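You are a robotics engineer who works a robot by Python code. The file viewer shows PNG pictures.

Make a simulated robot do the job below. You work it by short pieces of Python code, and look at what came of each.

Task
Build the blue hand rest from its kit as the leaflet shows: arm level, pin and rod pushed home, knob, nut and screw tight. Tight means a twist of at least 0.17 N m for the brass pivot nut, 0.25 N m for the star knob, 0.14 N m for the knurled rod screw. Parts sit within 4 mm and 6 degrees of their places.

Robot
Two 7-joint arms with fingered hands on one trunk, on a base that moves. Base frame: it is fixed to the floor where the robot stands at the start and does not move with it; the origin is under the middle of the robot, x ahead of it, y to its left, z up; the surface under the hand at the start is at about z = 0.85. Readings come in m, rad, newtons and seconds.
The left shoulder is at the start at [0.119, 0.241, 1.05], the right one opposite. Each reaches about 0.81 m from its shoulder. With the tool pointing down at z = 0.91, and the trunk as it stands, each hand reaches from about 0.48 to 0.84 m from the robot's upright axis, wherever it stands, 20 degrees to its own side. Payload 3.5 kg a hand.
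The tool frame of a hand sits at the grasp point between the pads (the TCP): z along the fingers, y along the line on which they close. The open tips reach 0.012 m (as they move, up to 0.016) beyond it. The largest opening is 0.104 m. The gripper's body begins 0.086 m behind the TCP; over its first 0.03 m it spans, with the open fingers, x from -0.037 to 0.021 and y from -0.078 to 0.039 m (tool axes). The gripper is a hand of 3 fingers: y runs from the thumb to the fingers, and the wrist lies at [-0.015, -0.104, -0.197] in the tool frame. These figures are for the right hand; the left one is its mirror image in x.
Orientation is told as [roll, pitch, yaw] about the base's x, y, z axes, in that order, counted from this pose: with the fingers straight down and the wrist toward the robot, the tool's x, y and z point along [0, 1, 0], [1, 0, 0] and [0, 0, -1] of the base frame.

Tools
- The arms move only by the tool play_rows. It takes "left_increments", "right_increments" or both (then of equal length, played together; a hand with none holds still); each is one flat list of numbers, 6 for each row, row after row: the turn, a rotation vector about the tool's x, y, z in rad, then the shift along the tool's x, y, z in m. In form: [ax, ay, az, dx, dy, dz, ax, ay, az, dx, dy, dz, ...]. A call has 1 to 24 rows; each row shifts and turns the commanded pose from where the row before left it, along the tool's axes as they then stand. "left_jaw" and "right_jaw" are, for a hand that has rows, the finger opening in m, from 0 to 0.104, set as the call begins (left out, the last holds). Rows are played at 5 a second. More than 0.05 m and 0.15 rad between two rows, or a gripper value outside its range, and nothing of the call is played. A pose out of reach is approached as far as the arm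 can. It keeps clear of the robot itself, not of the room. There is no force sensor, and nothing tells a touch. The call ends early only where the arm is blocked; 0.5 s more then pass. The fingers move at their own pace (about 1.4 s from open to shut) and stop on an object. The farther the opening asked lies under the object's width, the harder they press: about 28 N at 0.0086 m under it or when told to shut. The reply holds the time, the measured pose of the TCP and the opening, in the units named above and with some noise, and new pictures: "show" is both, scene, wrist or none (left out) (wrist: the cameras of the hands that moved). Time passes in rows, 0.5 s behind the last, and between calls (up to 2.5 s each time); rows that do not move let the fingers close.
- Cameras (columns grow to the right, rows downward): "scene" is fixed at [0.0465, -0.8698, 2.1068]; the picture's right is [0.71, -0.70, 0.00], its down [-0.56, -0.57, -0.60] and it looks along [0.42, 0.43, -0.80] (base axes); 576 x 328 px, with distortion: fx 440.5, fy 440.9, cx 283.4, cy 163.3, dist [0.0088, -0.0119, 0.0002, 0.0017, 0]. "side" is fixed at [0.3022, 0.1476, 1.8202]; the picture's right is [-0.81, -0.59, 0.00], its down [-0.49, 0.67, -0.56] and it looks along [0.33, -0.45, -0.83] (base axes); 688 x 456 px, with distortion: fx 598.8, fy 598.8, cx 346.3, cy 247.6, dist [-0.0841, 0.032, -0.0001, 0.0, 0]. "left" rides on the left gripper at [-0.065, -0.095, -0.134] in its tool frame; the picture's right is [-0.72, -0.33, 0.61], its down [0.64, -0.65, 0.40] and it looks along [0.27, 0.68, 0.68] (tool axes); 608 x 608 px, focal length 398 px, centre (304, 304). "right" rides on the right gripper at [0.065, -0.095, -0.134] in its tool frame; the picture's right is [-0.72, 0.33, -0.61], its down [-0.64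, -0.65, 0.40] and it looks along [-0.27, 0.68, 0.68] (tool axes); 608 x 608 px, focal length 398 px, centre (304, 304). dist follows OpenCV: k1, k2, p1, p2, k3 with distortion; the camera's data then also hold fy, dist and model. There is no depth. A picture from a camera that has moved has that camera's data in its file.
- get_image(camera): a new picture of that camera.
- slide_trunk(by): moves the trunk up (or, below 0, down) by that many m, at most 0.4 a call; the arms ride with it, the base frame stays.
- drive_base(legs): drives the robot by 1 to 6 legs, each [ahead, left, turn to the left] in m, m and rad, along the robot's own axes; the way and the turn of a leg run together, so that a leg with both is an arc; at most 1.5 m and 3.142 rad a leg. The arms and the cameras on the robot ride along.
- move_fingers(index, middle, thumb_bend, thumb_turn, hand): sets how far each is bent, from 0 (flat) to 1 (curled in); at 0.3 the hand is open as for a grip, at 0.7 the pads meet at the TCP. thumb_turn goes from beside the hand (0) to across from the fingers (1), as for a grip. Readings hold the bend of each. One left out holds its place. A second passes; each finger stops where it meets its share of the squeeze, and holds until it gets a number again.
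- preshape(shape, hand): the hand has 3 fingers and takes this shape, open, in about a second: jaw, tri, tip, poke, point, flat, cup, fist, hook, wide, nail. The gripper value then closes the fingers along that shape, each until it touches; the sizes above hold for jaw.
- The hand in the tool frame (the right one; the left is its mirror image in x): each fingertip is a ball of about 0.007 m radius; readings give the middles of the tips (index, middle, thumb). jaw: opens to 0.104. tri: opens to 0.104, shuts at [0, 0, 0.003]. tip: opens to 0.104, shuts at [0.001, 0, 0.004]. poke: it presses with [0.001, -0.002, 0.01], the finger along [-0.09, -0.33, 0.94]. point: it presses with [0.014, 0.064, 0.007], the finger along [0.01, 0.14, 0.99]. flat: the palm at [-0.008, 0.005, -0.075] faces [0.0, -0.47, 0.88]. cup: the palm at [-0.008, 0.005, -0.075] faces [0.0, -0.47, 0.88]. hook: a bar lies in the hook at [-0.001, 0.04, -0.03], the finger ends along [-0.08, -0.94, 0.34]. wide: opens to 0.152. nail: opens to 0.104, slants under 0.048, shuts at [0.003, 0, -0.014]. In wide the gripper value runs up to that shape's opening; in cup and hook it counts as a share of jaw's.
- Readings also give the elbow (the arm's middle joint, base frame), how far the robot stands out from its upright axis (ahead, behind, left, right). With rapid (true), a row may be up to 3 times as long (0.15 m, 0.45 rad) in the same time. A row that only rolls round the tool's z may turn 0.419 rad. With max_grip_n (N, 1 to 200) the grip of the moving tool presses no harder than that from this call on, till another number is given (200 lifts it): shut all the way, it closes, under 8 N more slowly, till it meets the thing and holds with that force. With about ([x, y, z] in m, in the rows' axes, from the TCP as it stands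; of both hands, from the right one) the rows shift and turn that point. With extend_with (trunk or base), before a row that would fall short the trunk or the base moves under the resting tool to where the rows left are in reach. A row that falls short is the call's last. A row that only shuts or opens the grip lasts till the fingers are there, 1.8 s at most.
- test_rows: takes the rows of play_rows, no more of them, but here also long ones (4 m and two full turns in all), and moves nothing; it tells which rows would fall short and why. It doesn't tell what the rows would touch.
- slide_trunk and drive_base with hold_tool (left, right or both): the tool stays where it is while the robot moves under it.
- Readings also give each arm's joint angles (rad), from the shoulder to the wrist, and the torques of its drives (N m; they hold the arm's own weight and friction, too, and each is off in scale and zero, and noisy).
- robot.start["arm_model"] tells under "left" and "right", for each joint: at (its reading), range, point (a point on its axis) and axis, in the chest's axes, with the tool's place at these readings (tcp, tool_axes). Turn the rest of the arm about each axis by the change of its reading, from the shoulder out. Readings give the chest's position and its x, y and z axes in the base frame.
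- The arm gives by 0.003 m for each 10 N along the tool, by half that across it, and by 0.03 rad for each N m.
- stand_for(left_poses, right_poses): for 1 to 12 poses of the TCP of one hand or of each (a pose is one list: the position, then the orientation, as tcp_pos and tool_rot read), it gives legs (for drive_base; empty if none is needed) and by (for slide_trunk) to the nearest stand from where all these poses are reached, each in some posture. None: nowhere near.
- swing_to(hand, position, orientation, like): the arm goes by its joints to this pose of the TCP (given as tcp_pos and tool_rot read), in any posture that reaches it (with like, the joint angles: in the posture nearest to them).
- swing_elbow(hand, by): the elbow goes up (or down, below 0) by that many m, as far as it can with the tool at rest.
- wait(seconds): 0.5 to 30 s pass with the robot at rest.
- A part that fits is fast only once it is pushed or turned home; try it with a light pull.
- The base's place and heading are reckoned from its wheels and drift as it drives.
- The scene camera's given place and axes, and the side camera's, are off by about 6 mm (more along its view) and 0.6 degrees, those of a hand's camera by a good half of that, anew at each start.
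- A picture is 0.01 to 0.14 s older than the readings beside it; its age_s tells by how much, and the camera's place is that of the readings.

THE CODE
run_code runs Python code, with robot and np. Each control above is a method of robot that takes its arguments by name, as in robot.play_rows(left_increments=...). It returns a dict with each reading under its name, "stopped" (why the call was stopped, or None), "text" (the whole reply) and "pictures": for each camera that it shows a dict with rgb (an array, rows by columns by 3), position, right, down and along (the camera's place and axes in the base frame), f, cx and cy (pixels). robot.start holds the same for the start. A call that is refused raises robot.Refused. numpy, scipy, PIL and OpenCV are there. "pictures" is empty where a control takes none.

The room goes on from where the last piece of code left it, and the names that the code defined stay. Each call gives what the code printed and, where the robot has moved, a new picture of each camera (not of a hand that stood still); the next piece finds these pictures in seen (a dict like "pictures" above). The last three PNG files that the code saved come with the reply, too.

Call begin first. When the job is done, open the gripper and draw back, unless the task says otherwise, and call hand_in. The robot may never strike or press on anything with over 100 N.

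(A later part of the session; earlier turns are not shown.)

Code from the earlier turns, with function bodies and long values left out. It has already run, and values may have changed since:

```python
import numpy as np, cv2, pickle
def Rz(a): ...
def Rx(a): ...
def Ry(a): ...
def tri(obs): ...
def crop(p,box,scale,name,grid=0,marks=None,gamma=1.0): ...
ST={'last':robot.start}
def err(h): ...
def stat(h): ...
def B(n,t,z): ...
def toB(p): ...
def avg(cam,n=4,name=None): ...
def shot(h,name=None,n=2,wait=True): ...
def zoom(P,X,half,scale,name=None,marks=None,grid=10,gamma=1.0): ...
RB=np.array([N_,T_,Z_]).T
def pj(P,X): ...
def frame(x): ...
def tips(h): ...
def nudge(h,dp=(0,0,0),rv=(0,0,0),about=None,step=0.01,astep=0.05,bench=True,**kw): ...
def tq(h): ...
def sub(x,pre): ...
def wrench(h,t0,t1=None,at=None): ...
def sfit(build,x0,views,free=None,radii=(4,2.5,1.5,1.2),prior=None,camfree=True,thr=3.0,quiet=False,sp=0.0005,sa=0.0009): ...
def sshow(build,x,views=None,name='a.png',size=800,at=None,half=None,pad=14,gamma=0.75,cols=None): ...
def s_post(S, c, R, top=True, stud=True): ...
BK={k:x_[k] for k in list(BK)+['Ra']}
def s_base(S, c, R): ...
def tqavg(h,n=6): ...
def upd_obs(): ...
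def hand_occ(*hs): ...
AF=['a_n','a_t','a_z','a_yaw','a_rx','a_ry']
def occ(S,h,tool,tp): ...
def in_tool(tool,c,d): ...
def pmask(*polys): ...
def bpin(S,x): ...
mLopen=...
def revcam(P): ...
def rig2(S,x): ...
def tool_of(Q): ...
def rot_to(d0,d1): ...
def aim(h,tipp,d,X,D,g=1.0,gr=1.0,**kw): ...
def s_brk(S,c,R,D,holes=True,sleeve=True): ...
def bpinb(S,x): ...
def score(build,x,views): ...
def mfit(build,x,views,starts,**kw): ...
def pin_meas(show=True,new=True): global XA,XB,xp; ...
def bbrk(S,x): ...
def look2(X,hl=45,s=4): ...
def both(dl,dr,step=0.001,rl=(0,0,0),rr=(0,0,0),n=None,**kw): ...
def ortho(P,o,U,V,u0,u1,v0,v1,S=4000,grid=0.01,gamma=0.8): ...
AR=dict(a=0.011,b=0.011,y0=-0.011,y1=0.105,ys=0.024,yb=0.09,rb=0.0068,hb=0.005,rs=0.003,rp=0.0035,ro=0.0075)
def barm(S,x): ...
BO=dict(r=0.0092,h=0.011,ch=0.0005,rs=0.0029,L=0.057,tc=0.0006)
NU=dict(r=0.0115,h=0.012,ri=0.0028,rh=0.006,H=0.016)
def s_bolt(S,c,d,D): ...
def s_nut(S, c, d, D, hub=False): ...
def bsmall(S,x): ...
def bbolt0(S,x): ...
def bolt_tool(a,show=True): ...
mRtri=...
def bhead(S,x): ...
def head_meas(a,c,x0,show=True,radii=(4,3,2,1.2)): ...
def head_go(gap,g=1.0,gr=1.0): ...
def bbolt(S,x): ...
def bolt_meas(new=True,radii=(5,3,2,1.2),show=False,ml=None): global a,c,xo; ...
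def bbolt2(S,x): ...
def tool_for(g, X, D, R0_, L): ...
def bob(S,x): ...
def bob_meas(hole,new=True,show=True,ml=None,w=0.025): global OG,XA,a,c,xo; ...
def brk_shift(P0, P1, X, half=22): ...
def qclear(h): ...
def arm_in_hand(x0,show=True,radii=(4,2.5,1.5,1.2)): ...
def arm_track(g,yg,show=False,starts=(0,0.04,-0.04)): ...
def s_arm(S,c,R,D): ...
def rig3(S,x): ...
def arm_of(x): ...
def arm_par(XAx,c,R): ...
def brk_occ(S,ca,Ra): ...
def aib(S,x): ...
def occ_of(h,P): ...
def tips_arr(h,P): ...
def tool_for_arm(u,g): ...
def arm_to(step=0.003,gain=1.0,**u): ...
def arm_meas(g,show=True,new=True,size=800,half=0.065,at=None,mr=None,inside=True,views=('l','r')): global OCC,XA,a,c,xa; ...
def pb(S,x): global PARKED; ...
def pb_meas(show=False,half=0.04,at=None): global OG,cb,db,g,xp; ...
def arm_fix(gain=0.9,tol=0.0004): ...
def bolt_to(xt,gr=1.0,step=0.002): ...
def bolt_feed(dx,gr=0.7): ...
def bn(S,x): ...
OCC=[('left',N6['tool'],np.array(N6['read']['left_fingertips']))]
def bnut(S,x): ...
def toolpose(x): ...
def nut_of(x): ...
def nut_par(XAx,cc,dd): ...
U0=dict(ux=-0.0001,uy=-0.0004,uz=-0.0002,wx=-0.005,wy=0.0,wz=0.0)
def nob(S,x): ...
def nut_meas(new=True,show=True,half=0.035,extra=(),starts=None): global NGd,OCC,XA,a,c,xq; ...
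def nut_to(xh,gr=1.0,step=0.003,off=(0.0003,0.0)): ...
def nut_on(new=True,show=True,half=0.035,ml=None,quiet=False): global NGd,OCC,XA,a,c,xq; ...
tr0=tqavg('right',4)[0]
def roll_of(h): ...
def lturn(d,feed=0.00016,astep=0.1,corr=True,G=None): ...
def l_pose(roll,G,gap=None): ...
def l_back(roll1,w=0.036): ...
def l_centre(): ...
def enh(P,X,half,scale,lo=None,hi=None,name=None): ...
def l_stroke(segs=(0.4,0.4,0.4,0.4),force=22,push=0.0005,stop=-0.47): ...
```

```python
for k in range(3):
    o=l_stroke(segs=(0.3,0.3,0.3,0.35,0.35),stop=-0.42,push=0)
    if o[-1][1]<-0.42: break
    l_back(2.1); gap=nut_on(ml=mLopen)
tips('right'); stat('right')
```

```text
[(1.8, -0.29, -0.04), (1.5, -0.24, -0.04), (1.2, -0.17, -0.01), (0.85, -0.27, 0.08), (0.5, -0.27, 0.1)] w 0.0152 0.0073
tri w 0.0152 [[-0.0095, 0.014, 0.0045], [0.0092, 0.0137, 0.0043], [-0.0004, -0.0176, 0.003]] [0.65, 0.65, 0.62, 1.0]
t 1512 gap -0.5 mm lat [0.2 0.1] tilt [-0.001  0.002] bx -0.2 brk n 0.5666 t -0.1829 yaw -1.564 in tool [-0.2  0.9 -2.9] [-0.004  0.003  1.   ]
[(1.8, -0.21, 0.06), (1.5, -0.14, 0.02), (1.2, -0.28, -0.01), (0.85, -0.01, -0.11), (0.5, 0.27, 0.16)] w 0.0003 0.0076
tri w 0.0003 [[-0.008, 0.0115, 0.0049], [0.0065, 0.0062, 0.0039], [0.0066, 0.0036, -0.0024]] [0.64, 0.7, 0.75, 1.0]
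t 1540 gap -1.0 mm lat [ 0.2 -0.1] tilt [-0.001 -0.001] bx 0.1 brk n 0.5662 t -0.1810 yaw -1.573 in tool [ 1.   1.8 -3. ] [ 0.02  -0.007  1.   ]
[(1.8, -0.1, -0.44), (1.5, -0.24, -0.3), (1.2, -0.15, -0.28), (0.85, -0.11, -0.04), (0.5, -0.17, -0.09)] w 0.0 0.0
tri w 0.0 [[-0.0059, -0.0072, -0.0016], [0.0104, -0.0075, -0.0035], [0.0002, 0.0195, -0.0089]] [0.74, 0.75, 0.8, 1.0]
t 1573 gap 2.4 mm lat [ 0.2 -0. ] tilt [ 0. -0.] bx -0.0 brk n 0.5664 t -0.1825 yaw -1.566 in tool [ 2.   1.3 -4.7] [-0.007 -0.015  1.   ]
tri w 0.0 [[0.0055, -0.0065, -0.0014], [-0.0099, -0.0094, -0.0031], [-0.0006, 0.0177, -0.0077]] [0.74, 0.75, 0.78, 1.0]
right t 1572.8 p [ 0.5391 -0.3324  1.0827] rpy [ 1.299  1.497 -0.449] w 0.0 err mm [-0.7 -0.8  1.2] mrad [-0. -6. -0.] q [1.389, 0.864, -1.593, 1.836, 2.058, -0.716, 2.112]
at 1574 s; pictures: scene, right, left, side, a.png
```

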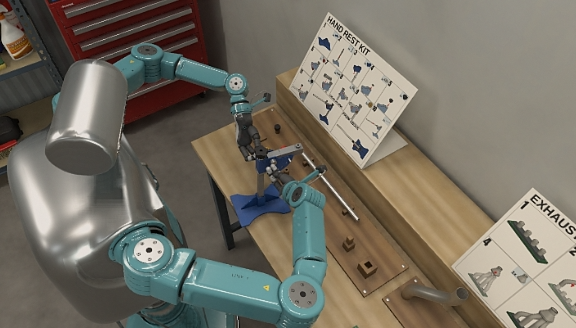

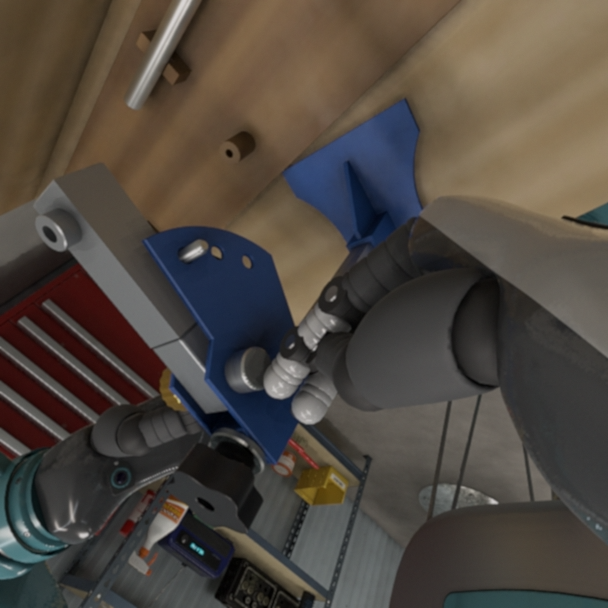

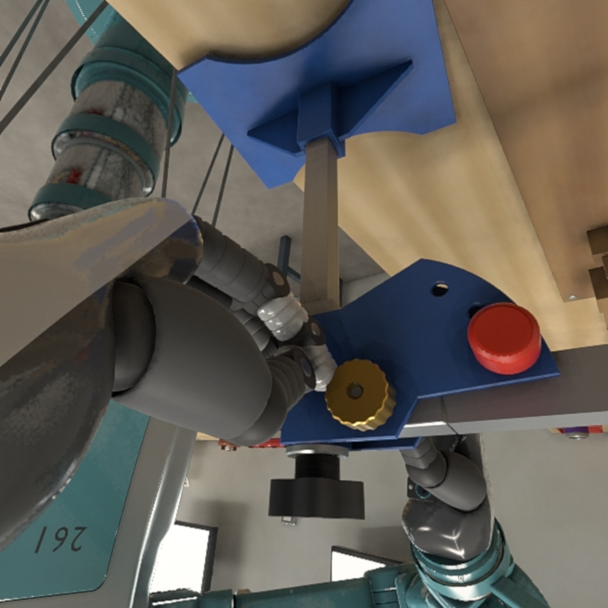

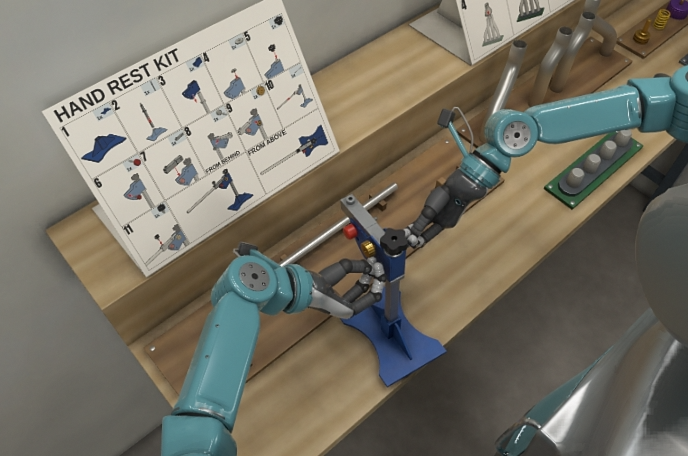

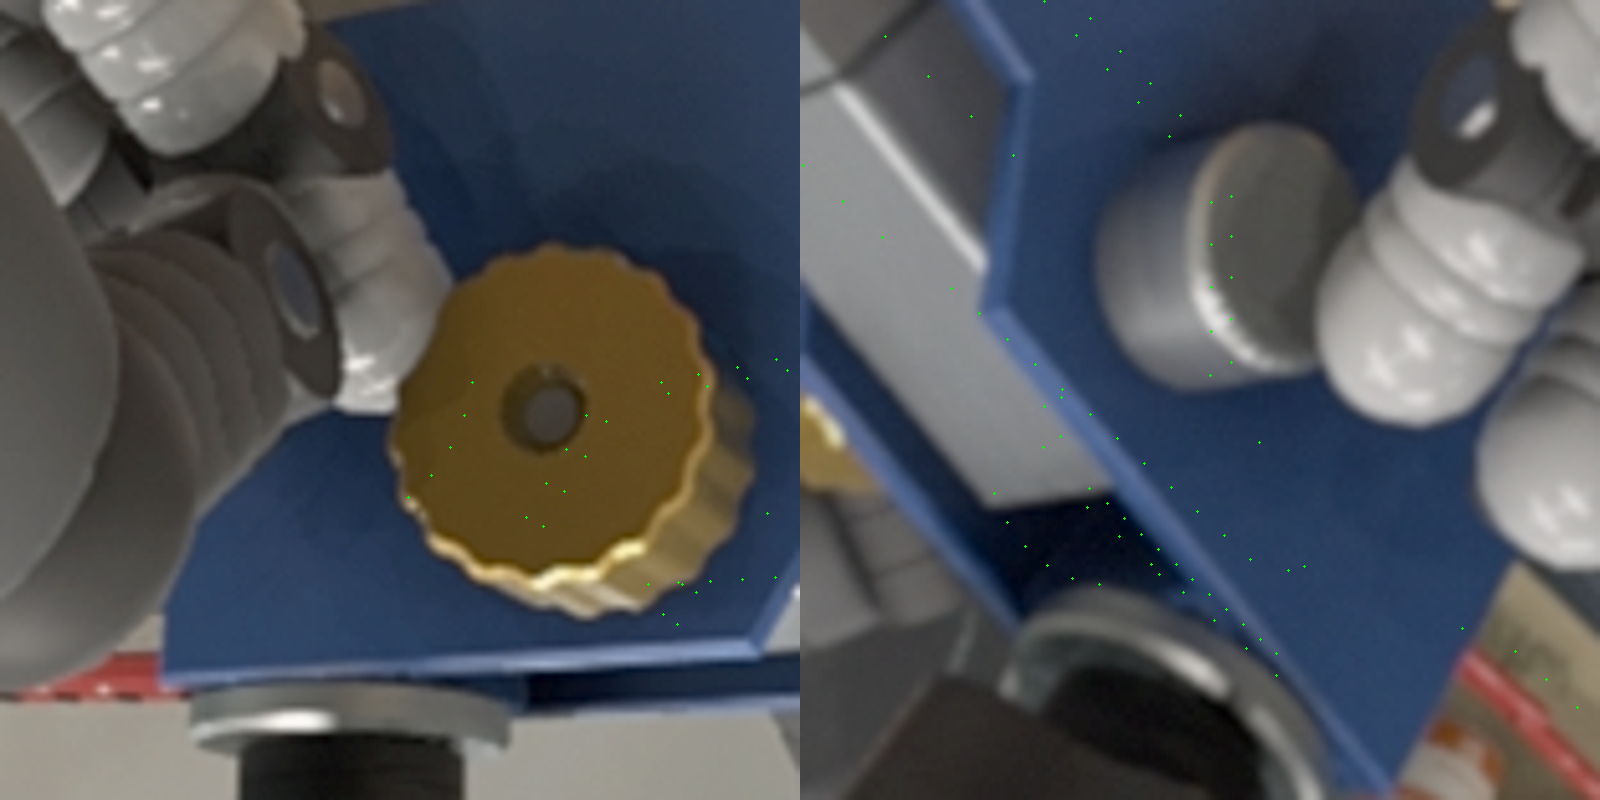

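```python
tips('left'); tips('right'); stat('left'); stat('right')
print(tqavg('left',4)[0],tqavg('right',4)[0]-tr0)
a=shot('left','x1',n=4); c=shot('right','x2',n=4,wait=False); S1=avg('side',6); S2=avg('scene',6)
zoom(S1,B(0.58,-0.18,0.97),115,4,'a.png',grid=20)
zoom(S2,B(0.58,-0.18,0.97),60,7,'b.png',grid=20)
```

```text
tri w 0.0165 [[-0.0059, -0.0031, -0.0047], [0.01, 0.0015, -0.0078], [-0.0008, 0.0103, -0.0077]] [0.75, 0.75, 0.81, 1.0]
tri w 0.0 [[0.0055, -0.0065, -0.0014], [-0.0099, -0.0094, -0.0031], [-0.0006, 0.0177, -0.0077]] [0.74, 0.75, 0.78, 1.0]
left t 1572.8 p [ 0.5529 -0.2776  1.0794] rpy [1.602 1.031 2.946] w 0.0165 err mm [-3.2  4.3 -8.4] mrad [ 2. 10. -7.] q [1.34, 0.675, -1.524, 1.534, 2.391, -1.065, 2.335]
right t 1572.8 p [ 0.5391 -0.3324  1.0827] rpy [ 1.299  1.497 -0.449] w 0.0 err mm [-0.7 -0.8  1.2] mrad [-0. -6. -0.] q [1.389, 0.864, -1.593, 1.836, 2.058, -0.716, 2.112]
[16.015  -0.2025 10.2225  0.4675  1.5625  1.6875 -0.325 ] [ 0.315  -2.12    0.565   1.1075  0.3     0.295  -0.0175]
at 1589 s; pictures: scene, side, a.png, b.png
```

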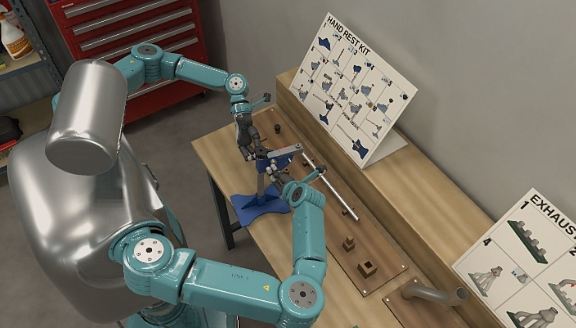

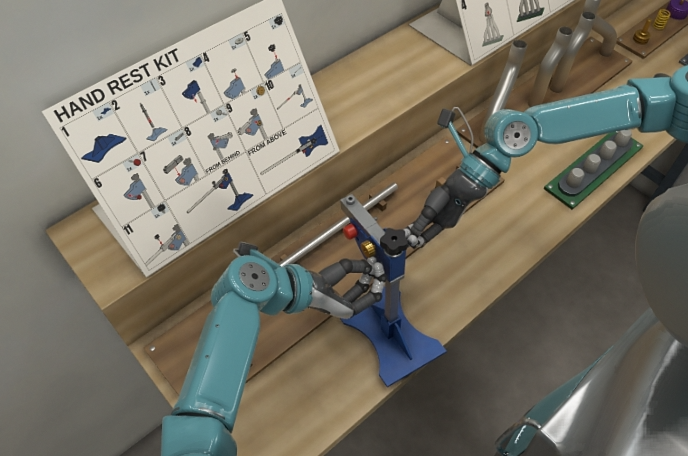

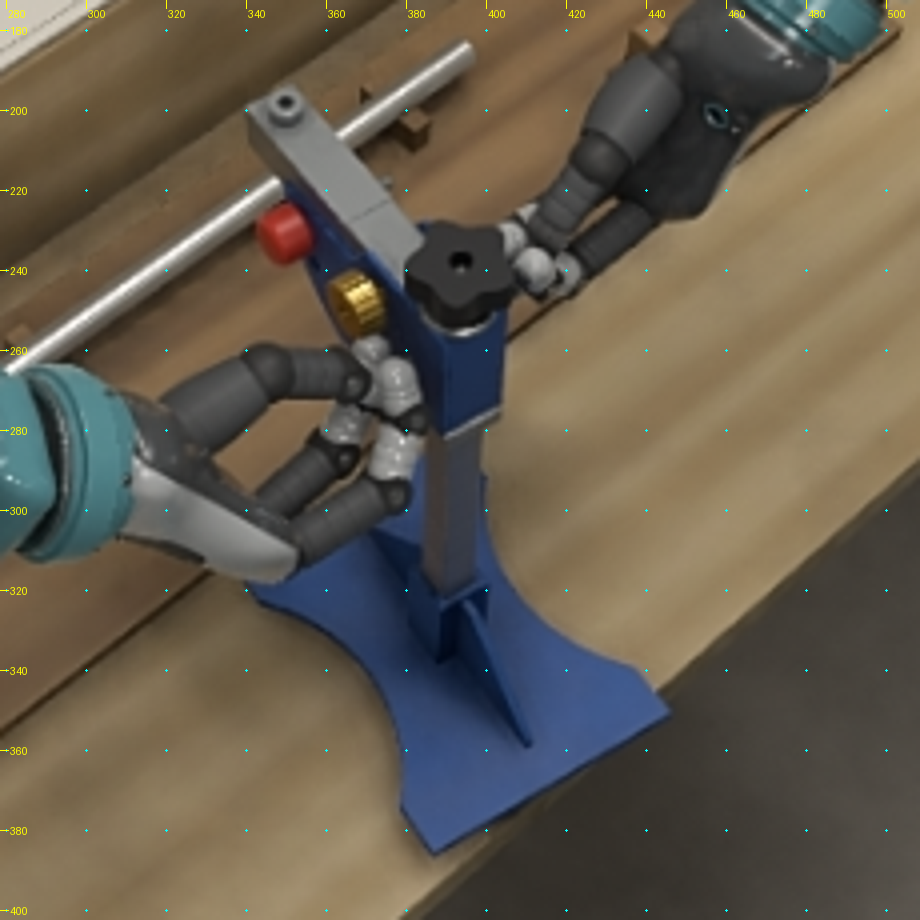

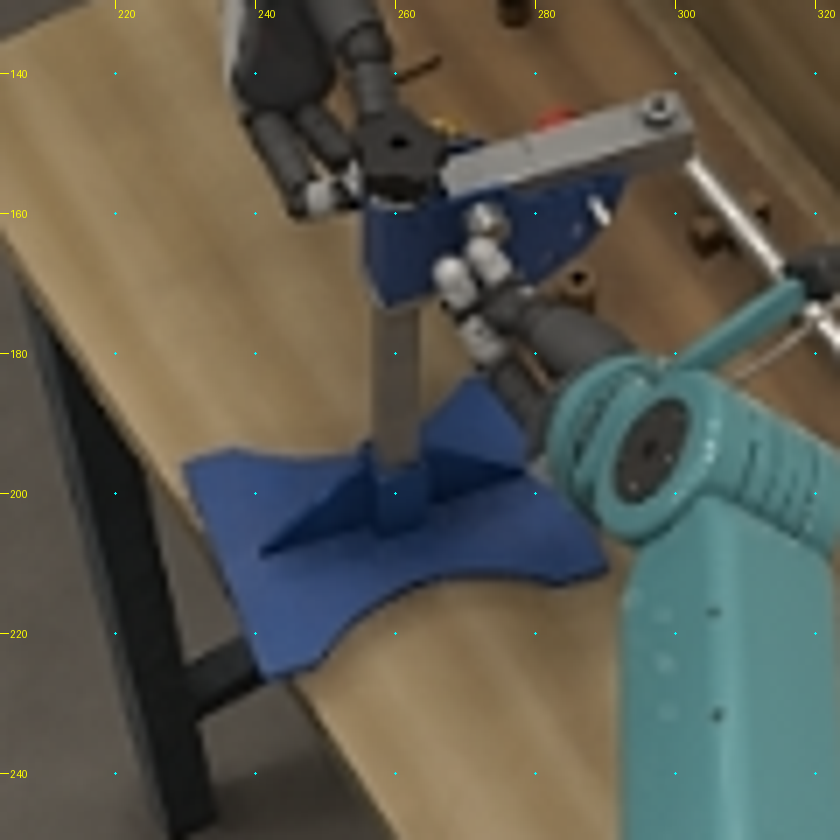

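```python
print(toB(tri([(S1,(393.5,237.8)),(S2,(260.6,149.9))])[0] if isinstance(tri([(S1,(393.5,237.8)),(S2,(260.6,149.9))]),tuple) else tri([(S1,(393.5,237.8)),(S2,(260.6,149.9))])))
def T3(*o):
    r=tri(list(o)); return toB(r[0] if isinstance(r,tuple) else r).round(4)
print('boss',T3((S1,(349.75,198)),(S2,(297.5,145))),T3((S1,(349.75,198)),(c,(49,233))))
print('near-left corner',T3((S1,(386.75,386.3)),(S2,(229.9,195.7))))
print('near-right corner',T3((S1,(446.25,350.75)),(S2,(241.2,226.5))))
print('far-left corner',T3((S1,(340.25,318.75)),(S2,(271.7,183.6))))
print('far-right corner',T3((S2,(290.3,211)),(c,(283,173))))
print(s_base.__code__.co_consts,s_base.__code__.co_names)
print(wrench('left',np.array([12.3,-1.3,7.3,0.8,0.75,0.7,-0.1]),tqavg('left',3)[0]))
```

```text
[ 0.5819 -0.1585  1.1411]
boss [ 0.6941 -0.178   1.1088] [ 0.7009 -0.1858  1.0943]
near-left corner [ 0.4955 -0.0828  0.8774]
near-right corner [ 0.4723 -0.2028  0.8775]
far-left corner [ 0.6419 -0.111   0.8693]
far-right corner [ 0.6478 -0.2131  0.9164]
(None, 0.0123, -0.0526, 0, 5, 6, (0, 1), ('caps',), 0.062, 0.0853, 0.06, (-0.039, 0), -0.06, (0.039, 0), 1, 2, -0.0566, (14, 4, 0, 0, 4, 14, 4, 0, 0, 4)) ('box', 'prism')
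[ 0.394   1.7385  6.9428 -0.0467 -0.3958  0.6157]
at 1593 s; pictures: scene, side
```

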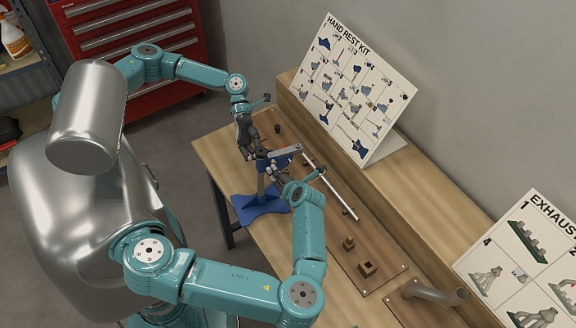

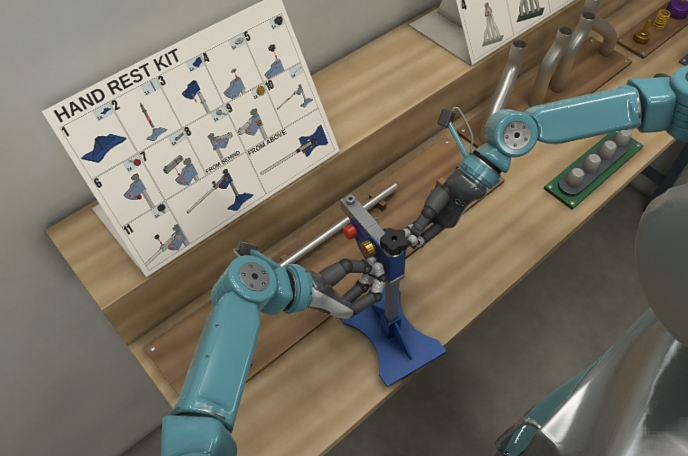

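```python
from scipy.optimize import least_squares
obs=[(a,(355,392),(-0.0302,0.0301,-0.0147)),(a,(440,289),(-0.01435,0.0634,-0.0589)),(a,(557,374),(-0.01435,0.0974,-0.0174)),(a,(420,260),(-0.01435,0.0557,-0.0764)),
     (c,(49,233),(0,0.1171,0.0043)),(c,(144,240),(0.01435,0.0974,-0.0174)),(c,(248,262),(0.01435,0.0634,-0.0589)),(c,(206,378),(0.01435,0.0398,0))]
ks=['n','t','z','yaw','rx','ry']
def res(v):
    cc,RR=frame(dict(zip(ks,v))); return np.concatenate([pj(P,cc+RR@np.array(X))-np.array(uv) for P,uv,X in obs])
r=least_squares(res,[0.58,-0.16,1.1,-1.75,-0.1,0]); print(r.x.round(4),r.fun.round(1))
XT=dict(zip(ks,r.x))
def whole(S,x):
    for o in OCC: occ(S,*o)
    ca,Ra=frame(sub(x,'a_'))
    s_brk(S,ca,Ra,BK); s_post(S,ca-Ra[:,2]*0.0015,Ra,top=False,stud=False)
    brk_occ(S,ca,Ra)
    s_arm(S,*arm_of(dict(x,**U0)),AR)
    s_bolt(S,ca+Ra@np.array([BK['w']+BO['h'],BK['yp'],BK['zp']]),-Ra[:,0],BO)
    s_nut(S,ca+Ra@np.array([-BK['w']-0.0158,BK['yp'],BK['zp']]),Ra[:,0],NU)
    s_base(S,*base_of(x))
def base_of(x):
    ca,Ra=frame(sub(x,'a_'))
    return ca+Ra@np.array([x.get('px',0),x.get('py',0),-0.1881+x.get('pz',0)]),Ra@Rz(x.get('pl',0))@Rx(x.get('prx',0))@Ry(x.get('pry',0))
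OCC=[]
a['mask']=mLopen; c['mask']=mRtri
x={'a_'+k:v for k,v in XT.items()}; x.update(pl=0.02,prx=0,pry=0,pz=0)
xw=mfit(whole,x,[a,c],[{},{'pl':-0.02}],free=AF+['pl','prx','pry','pz'],radii=(8,5,3,2,1.5,1.2),prior={'prx':(0,0.01),'pry':(0,0.01),'pz':(0,0.002)},sp=0.0007,sa=0.0015)
cb_,Rb_=base_of(xw)
for sx in (-1,1):
    for sy in (-1,1): print(sx,sy,toB(cb_+Rb_@np.array([0.062*sx,0.0853*sy,-0.0566])).round(4))
sshow(whole,xw,None,'a.png',size=900)
```

```text
[ 0.5871 -0.1728  1.105  -1.7561 -0.0626 -0.0236] [-2.3 -1.6 -0.9  0.3  3.2  1.  -3.4 -0.6 -3.1 -0.7  1.3 -1.3  1.8 -1.7  1.4  1.7]
score 0.60 a_n=0.5869 a_t=-0.1748 a_z=1.1036 a_yaw=-1.7469 a_rx=-0.0675 a_ry=-0.0042 pl=-0.0221 prx=0.0074 pry=-0.0009 pz=-0.0047
-1 -1 [ 0.4993 -0.0954  0.8594]
-1 1 [ 0.6663 -0.129   0.8492]
1 -1 [ 0.4749 -0.217   0.8602]
1 1 [ 0.6419 -0.2505  0.85  ]
at 1593 s; pictures: a.png
```

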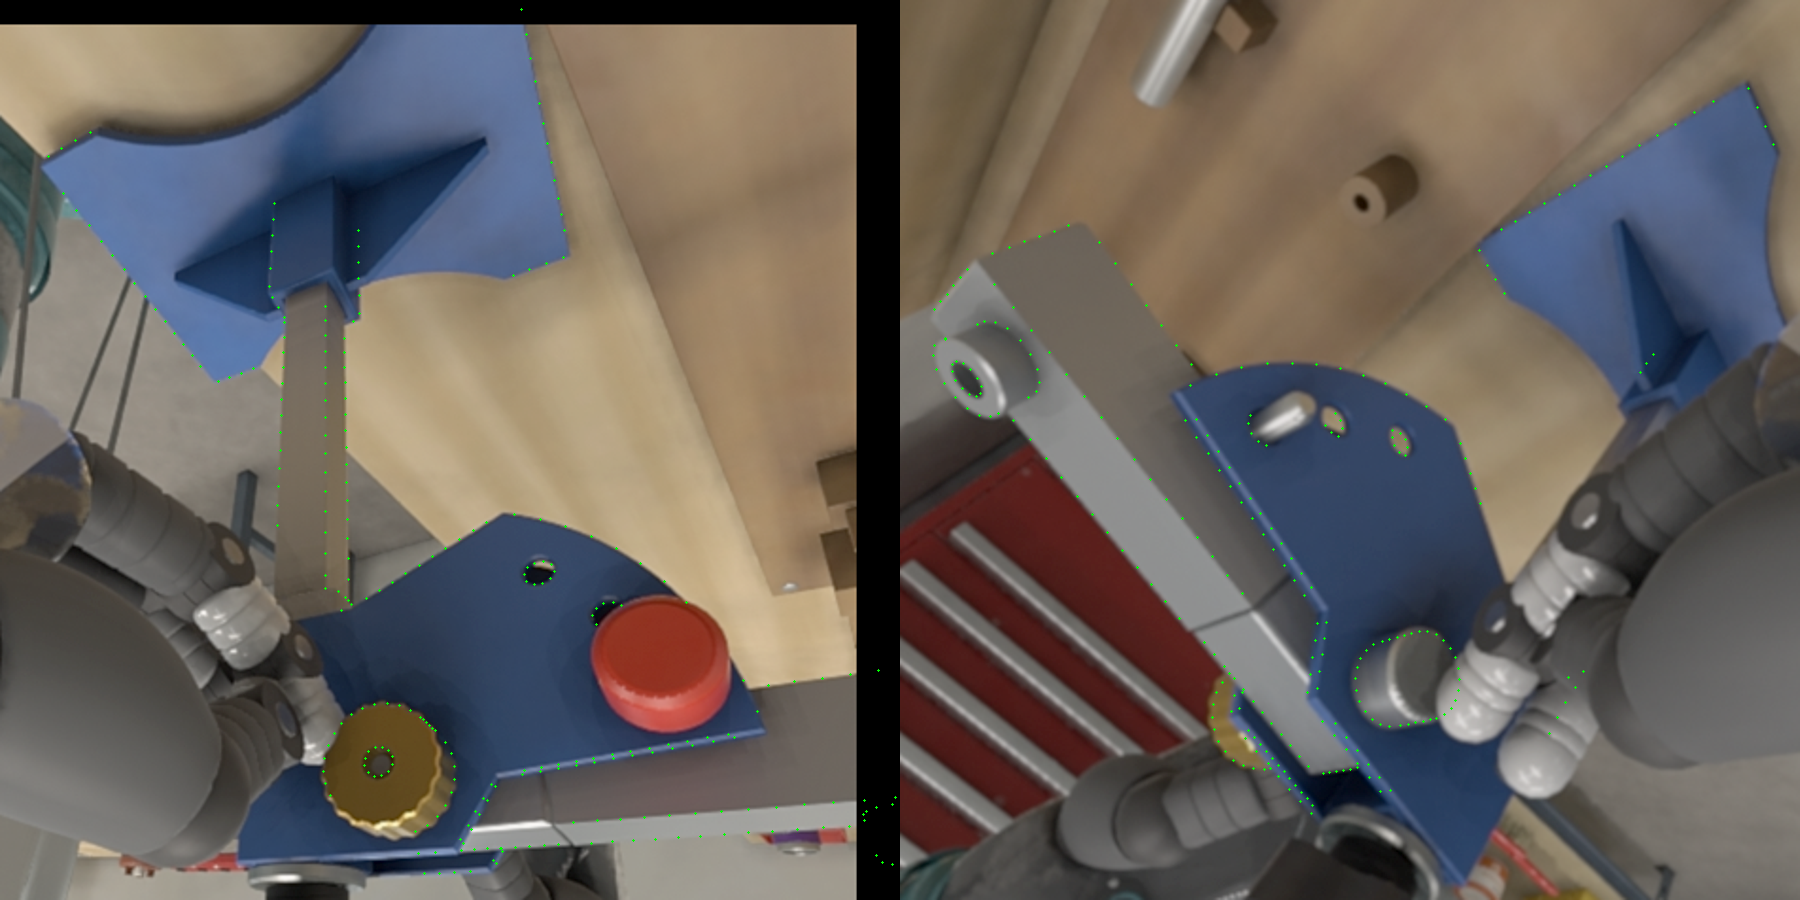

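```python
XT=sub(xw,'a_'); ca,Ra=frame(XT)
for h,P in (('left',a),('right',c)):
    p,R=P['tool']
    print(h,'TCP',(Ra.T@(p-ca)*1000).round(1),'z',(Ra.T@R[:,2]).round(2),'y',(Ra.T@R[:,1]).round(2))
    for t_ in ST['last'][h+'_fingertips']:
        print('   ',(Ra.T@(p+R@np.array(t_)-ca)*1000).round(1))
print('pivot',BK['yp'],BK['zp'])
print('left err',RB.T@err('left')[0],'right err',RB.T@err('right')[0])
crop(a,(230,270,430,470),4,'a.png'); crop(c,(200,280,400,480),4,'b.png')
```

```text
left TCP [-22.3   9.6 -22.8] z [0.99 0.16 0.02] y [ 0.1  -0.45 -0.89]
    [-28.1  15.4 -22.9]
    [-28.5  -1.2 -19.8]
    [-29.    4.4 -32.5]
right TCP [ 33.6  17.7 -19.5] z [-0.98 -0.21 -0.03] y [-0.    0.14 -0.99]
    [ 33.8  22.4 -12.2]
    [ 38.7   7.4 -11.4]
    [ 41.2  21.2 -36.9]
pivot 0.03005273046457692 -0.014695669519176321
left err [-0.0041  0.0035 -0.0083] right err [-0.0005 -0.0009  0.0011]
at 1593 s; pictures: a.png, b.png
```

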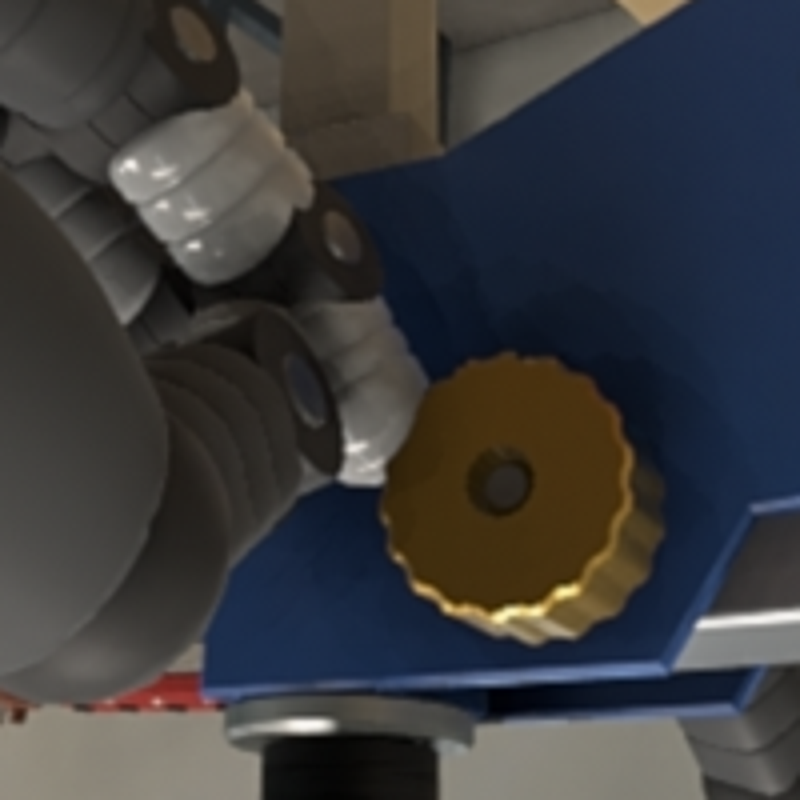

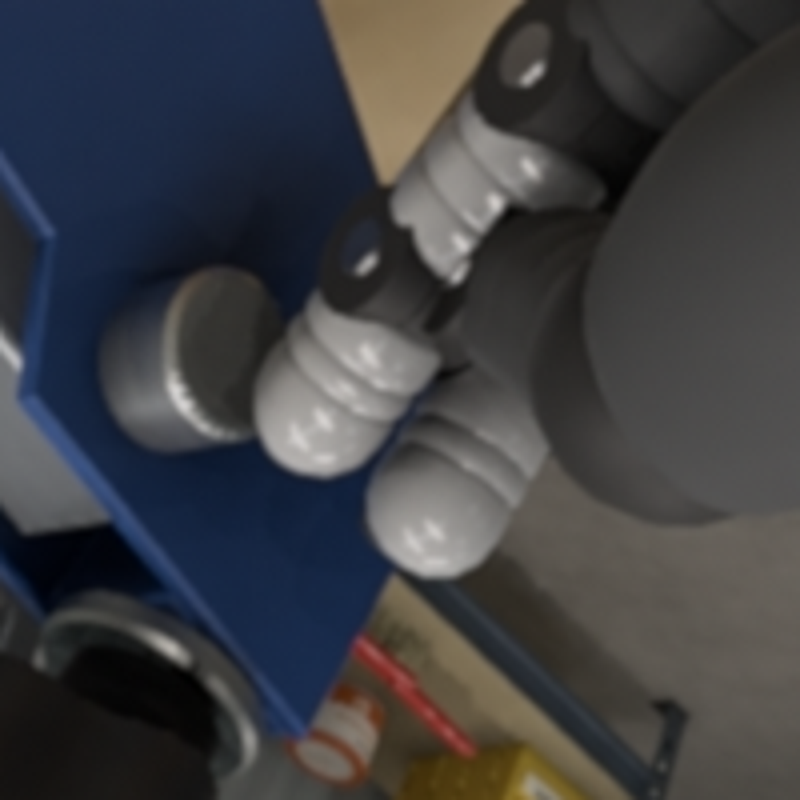

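```python
import io,contextlib
def whole_meas(new=True,show=True,starts=None,ml=None,mr=None,radii=(8,5,3,2,1.5,1.2)):
    global a,c,xw,OCC,XT
    if new:
        a=shot('left','al',n=2); c=shot('right','ar',n=2,wait=False)
    a['mask']=mLopen if ml is None else ml; c['mask']=mRtri if mr is None else mr
    OCC=[]
    with contextlib.redirect_stdout(io.StringIO()):
        xw=mfit(whole,xw,[a,c],starts or [{}],free=AF+['pl','prx','pry','pz'],radii=radii,prior={'prx':(0,0.01),'pry':(0,0.01),'pz':(0,0.003)},sp=0.0007,sa=0.0015)
    XT=sub(xw,'a_'); cb_,Rb_=base_of(xw)
    print('t %.0f score %.2f'%(ST['last']['clock'],score(whole,xw,sfit.views)),{k:round(float(v),4) for k,v in xw.items()},'corner z',[round(float((cb_+Rb_@np.array([0.062*sx,0.0853*sy,-0.0566]))[2]),4) for sx in (-1,1) for sy in (-1,1)])
    if show: sshow(whole,xw,None,'a.png',size=800)
SS=[{},{'a_n':-0.004,'a_z':-0.003,'a_rx':0.015},{'a_z':-0.004,'pz':0.004},{'a_n':-0.008,'a_z':-0.003,'a_rx':0.03}]
nudge('left',(-0.004,0.003,-0.008),step=0.001)
whole_meas(starts=SS); tips('left'); print(RB.T@err('left')[0],RB.T@err('right')[0],tq('left'))
```

```text
left t 1596.8 p [ 0.5502 -0.2755  1.0755] rpy [1.611 1.04  2.955] w 0.0165 err mm [-2.6  2.6 -4.3] mrad [-4.  2. -6.] q [1.328, 0.681, -1.524, 1.543, 2.386, -1.054, 2.325]
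t 1598 score 0.59 {'a_n': 0.5814, 'a_t': -0.1734, 'a_z': 1.1015, 'a_yaw': -1.7444, 'a_rx': -0.045, 'a_ry': -0.0086, 'pl': -0.0236, 'prx': 0.0107, 'pry': 0.0071, 'pz': -0.0042} corner z [0.8556, 0.8498, 0.856, 0.8501]
tri w 0.0165 [[-0.0059, -0.0031, -0.0047], [0.01, 0.0015, -0.0078], [-0.0008, 0.0103, -0.0077]] [0.75, 0.75, 0.81, 1.0]
[-0.0032  0.002  -0.0044] [-0.0019 -0.0011 -0.0013] [13.96  0.74  7.53 -0.28  0.6   1.31 -0.09]
at 1599 s; pictures: scene, left, side, a.png
```

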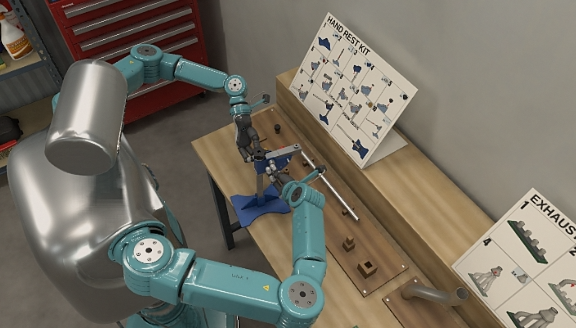

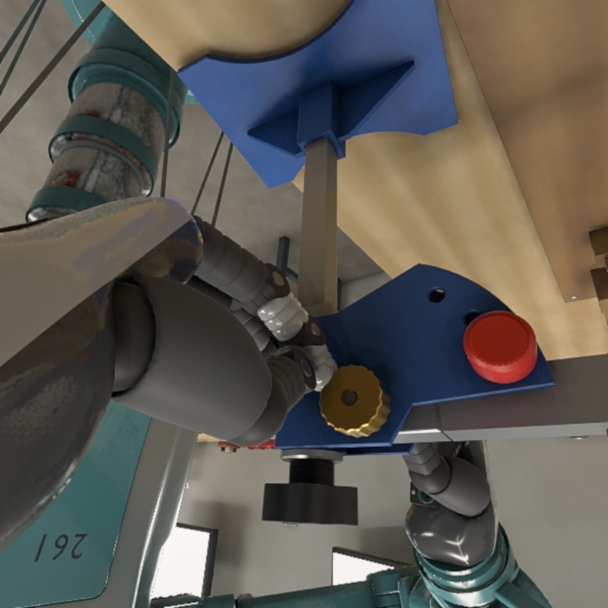

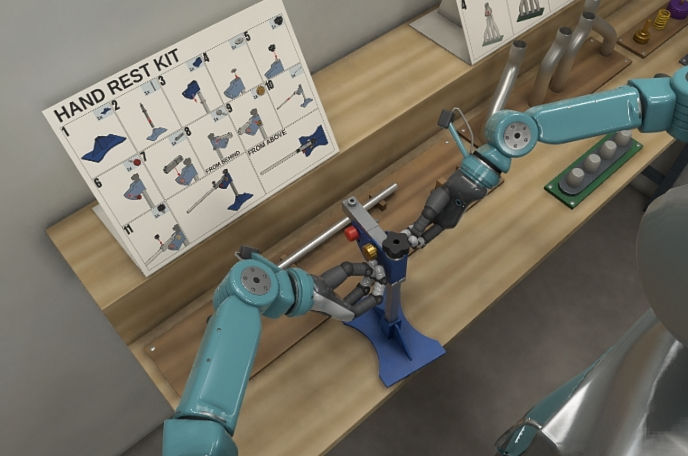

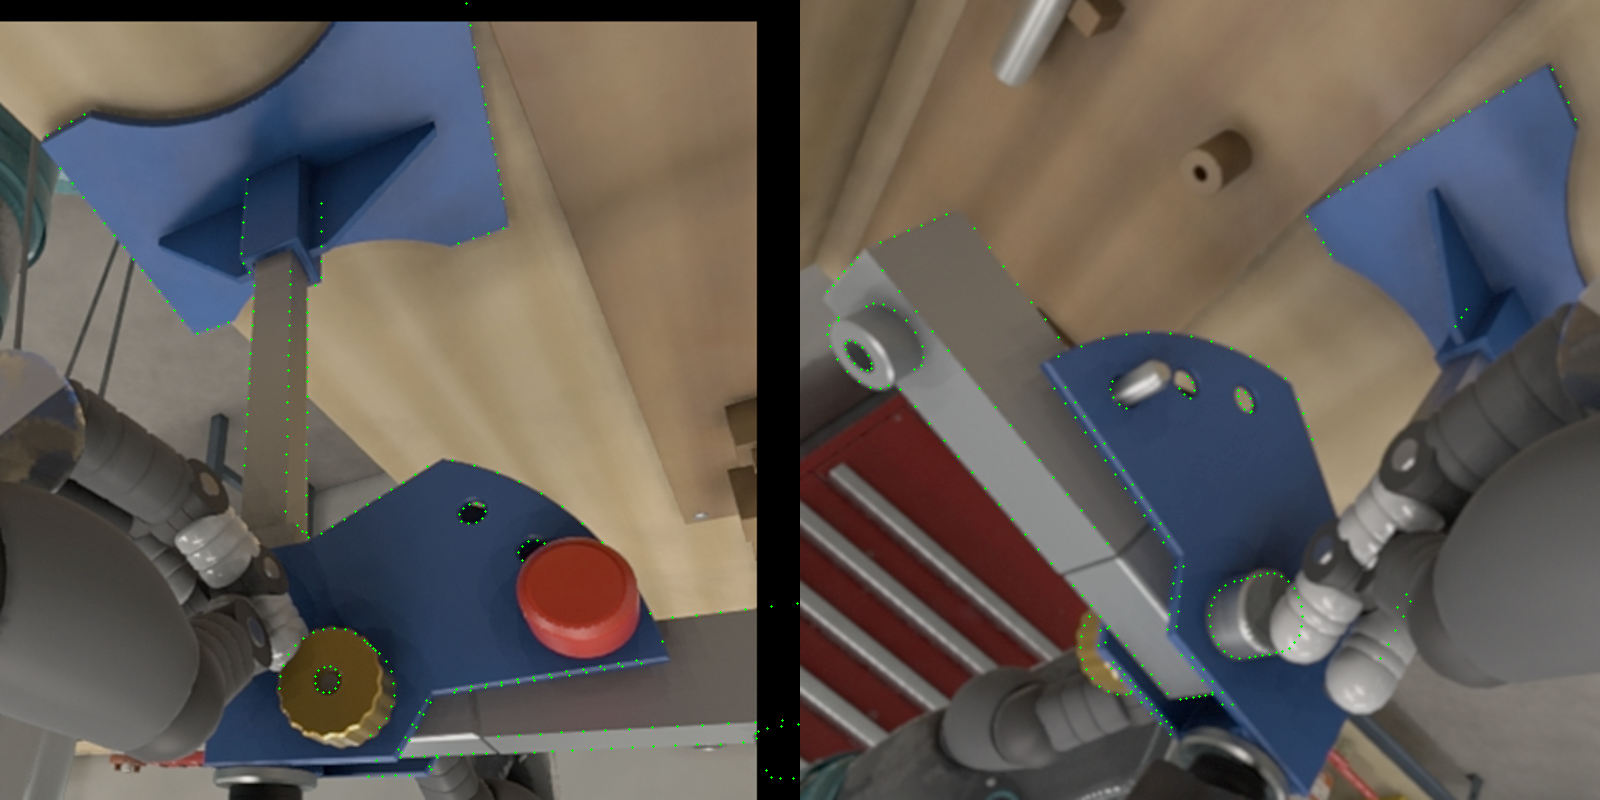

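```python
nudge('right',(-0.002,-0.006,-0.001),step=0.001)
whole_meas(starts=SS,show=False); print(RB.T@err('left')[0],RB.T@err('right')[0])
nudge('left',(-0.005,0.001,-0.004),step=0.001)
whole_meas(starts=SS,show=False); print(RB.T@err('left')[0],RB.T@err('right')[0])
nudge('left',(-0.005,0.001,-0.003),step=0.001)
whole_meas(starts=SS); tips('left'); print(RB.T@err('left')[0],RB.T@err('right')[0],tq('left'))
```

```text
right t 1603.1 p [ 0.5357 -0.3343  1.0807] rpy [ 1.274  1.497 -0.471] w 0.0 err mm [-0.8  2.7  0.2] mrad [-2. -5.  3.] q [1.382, 0.873, -1.592, 1.838, 2.059, -0.719, 2.101]
t 1604 score 0.61 {'a_n': 0.5795, 'a_t': -0.1734, 'a_z': 1.1017, 'a_yaw': -1.749, 'a_rx': -0.0418, 'a_ry': -0.0069, 'pl': -0.0202, 'prx': 0.0108, 'pry': 0.0039, 'pz': -0.0039} corner z [0.8557, 0.8504, 0.8562, 0.8509]
[-0.0048  0.0018 -0.0044] [-0.0013  0.0022  0.0004]
left t 1608.9 p [ 0.5464 -0.273   1.0692] rpy [1.613 1.034 2.957] w 0.0165 err mm [-1.7  3.1 -6.6] mrad [-4.  8. -6.] q [1.312, 0.695, -1.527, 1.56, 2.379, -1.04, 2.32]
t 1610 score 0.60 {'a_n': 0.5739, 'a_t': -0.1731, 'a_z': 1.0972, 'a_yaw': -1.7464, 'a_rx': -0.0126, 'a_ry': -0.0057, 'pl': -0.0212, 'prx': 0.0075, 'pry': 0.0019, 'pz': -0.0015} corner z [0.8512, 0.8503, 0.8517, 0.8508]
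[-0.0023  0.0027 -0.0065] [ 0.0008  0.001  -0.0004]
left t 1614.4 p [ 0.5414 -0.2711  1.0681] rpy [1.615 1.039 2.959] w 0.0165 err mm [-2.1  3.  -4.7] mrad [-6.  4. -5.] q [1.307, 0.707, -1.527, 1.583, 2.374, -1.028, 2.321]
t 1615 score 0.61 {'a_n': 0.5723, 'a_t': -0.1742, 'a_z': 1.0961, 'a_yaw': -1.7447, 'a_rx': -0.0108, 'a_ry': -0.0003, 'pl': -0.0218, 'prx': 0.0074, 'pry': -0.0022, 'pz': -0.0005} corner z [0.8511, 0.8505, 0.8514, 0.8508]
tri w 0.0165 [[-0.0059, -0.0031, -0.0047], [0.01, 0.0015, -0.0078], [-0.0008, 0.0103, -0.0077]] [0.75, 0.75, 0.81, 1.0]
[-0.0028  0.0026 -0.005 ] [ 0.0008  0.0012 -0.0006] [12.02  0.59  5.95  1.11  0.64  0.07 -0.15]
at 1616 s; pictures: scene, right, left, side, a.png
```

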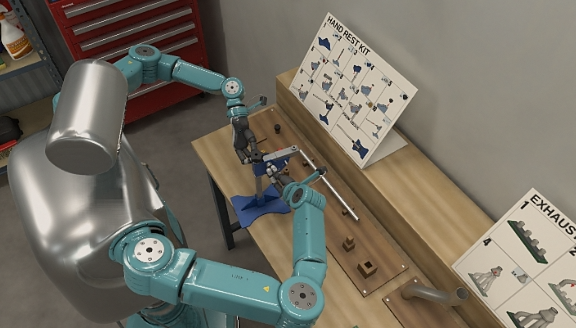

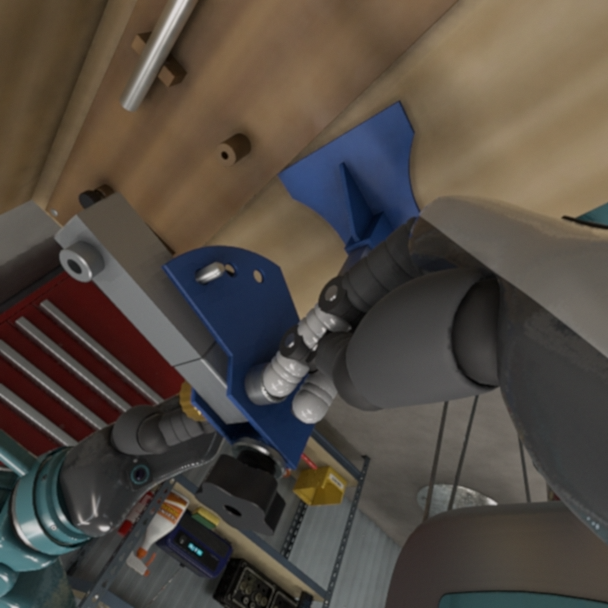

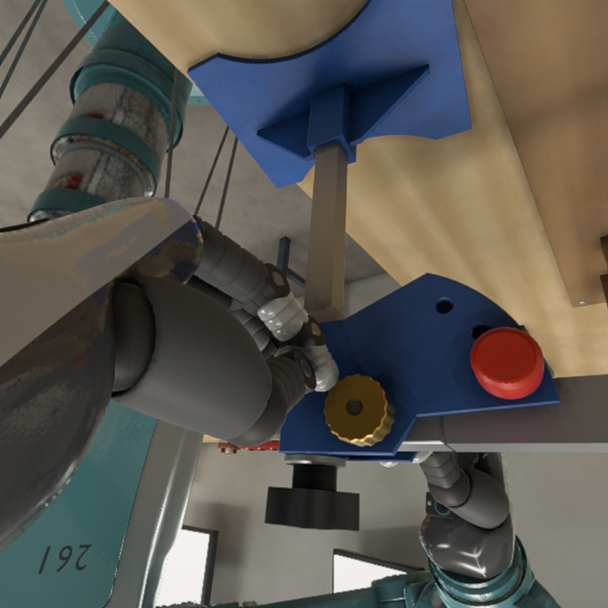

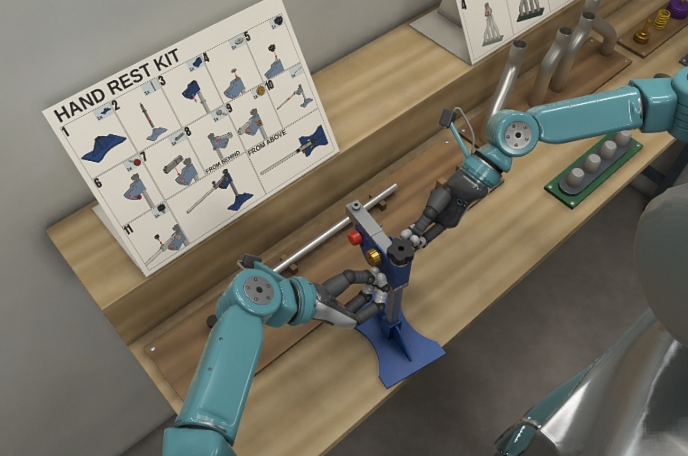

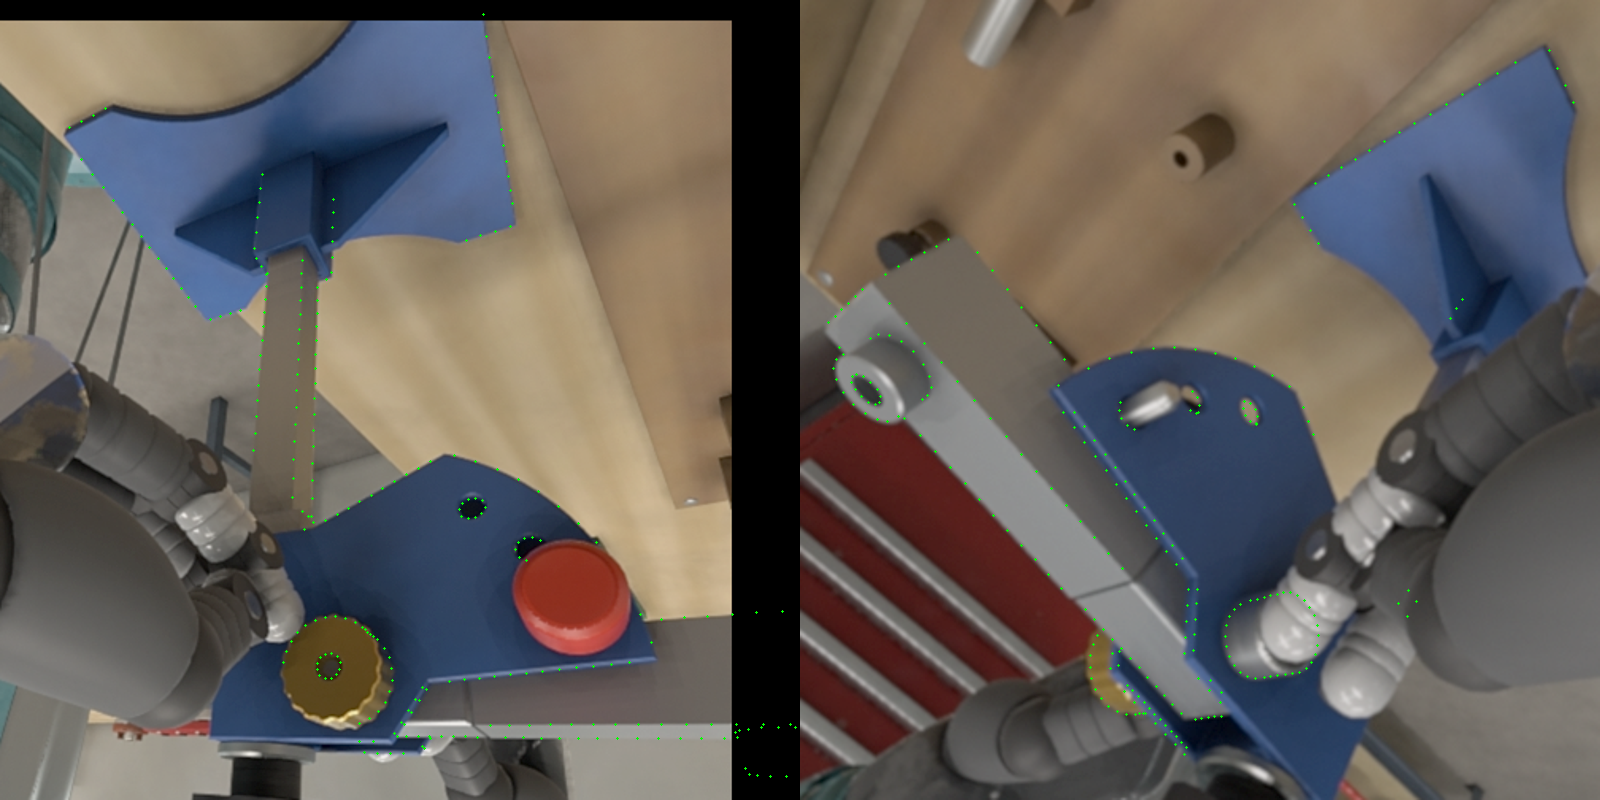

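```python
ca,Ra=frame(XT)
nudge('left',-Ra[:,0]*0.008-Ra[:,1]*0.002,bench=False,step=0.001)
nudge('right',Ra[:,0]*0.008,bench=False,step=0.001)
whole_meas(show=False); print(RB.T@err('left')[0],RB.T@err('right')[0])
nudge('left',-Ra[:,0]*0.05,bench=False,step=0.006)
nudge('right',Ra[:,0]*0.04,bench=False,step=0.006)
whole_meas(); print(RB.T@err('left')[0],RB.T@err('right')[0])
tips('left'); tips('right')
```

```text
left t 1620.4 p [ 0.542  -0.2616  1.0677] rpy [1.612 1.036 2.959] w 0.0165 err mm [-2.6  4.3 -5.1] mrad [-4.  6. -3.] q [1.323, 0.726, -1.552, 1.587, 2.398, -1.031, 2.299]
right t 1622.6 p [ 0.5323 -0.3443  1.081 ] rpy [ 1.279  1.498 -0.471] w 0.0 err mm [-1.2  0.2  0.5] mrad [-1. -5. -2.] q [1.374, 0.899, -1.583, 1.847, 2.072, -0.731, 2.08]
t 1623 score 0.60 {'a_n': 0.572, 'a_t': -0.174, 'a_z': 1.0958, 'a_yaw': -1.7461, 'a_rx': -0.0102, 'a_ry': 0.0007, 'pl': -0.0217, 'prx': 0.005, 'pry': -0.0062, 'pz': -0.0003} corner z [0.8509, 0.85, 0.8516, 0.8508]
[-0.0034  0.0037 -0.0051] [-0.0012 -0.0001  0.0004]
left t 1628.6 p [ 0.562  -0.2152  1.0678] rpy [1.612 1.036 2.961] w 0.0165 err mm [-1.5  4.4 -5. ] mrad [-4.  6. -1.] q [1.304, 0.812, -1.515, 1.538, 2.426, -1.147, 2.215]
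right t 1630.6 p [ 0.5183 -0.381   1.0805] rpy [ 1.277  1.498 -0.47 ] w 0.0 err mm [-0.1  0.5 -0. ] mrad [-1. -5.  1.] q [1.337, 1.009, -1.541, 1.862, 2.131, -0.794, 1.976]
t 1631 score 0.62 {'a_n': 0.573, 'a_t': -0.1729, 'a_z': 1.095, 'a_yaw': -1.7524, 'a_rx': -0.0094, 'a_ry': -0.0017, 'pl': -0.0144, 'prx': 0.006, 'pry': -0.0034, 'pz': -0.0004} corner z [0.8498, 0.8492, 0.8505, 0.8499]
[-0.0024  0.0038 -0.005 ] [-0.0003  0.0003 -0.    ]
tri w 0.0165 [[-0.0059, -0.0031, -0.0047], [0.01, 0.0015, -0.0078], [-0.0008, 0.0103, -0.0077]] [0.75, 0.75, 0.81, 1.0]
tri w 0.0 [[0.0055, -0.0063, 0.0002], [-0.0099, -0.0094, -0.0031], [0.0002, 0.0187, -0.0087]] [0.74, 0.75, 0.78, 1.0]
at 1633 s; pictures: scene, right, left, side, a.png
```

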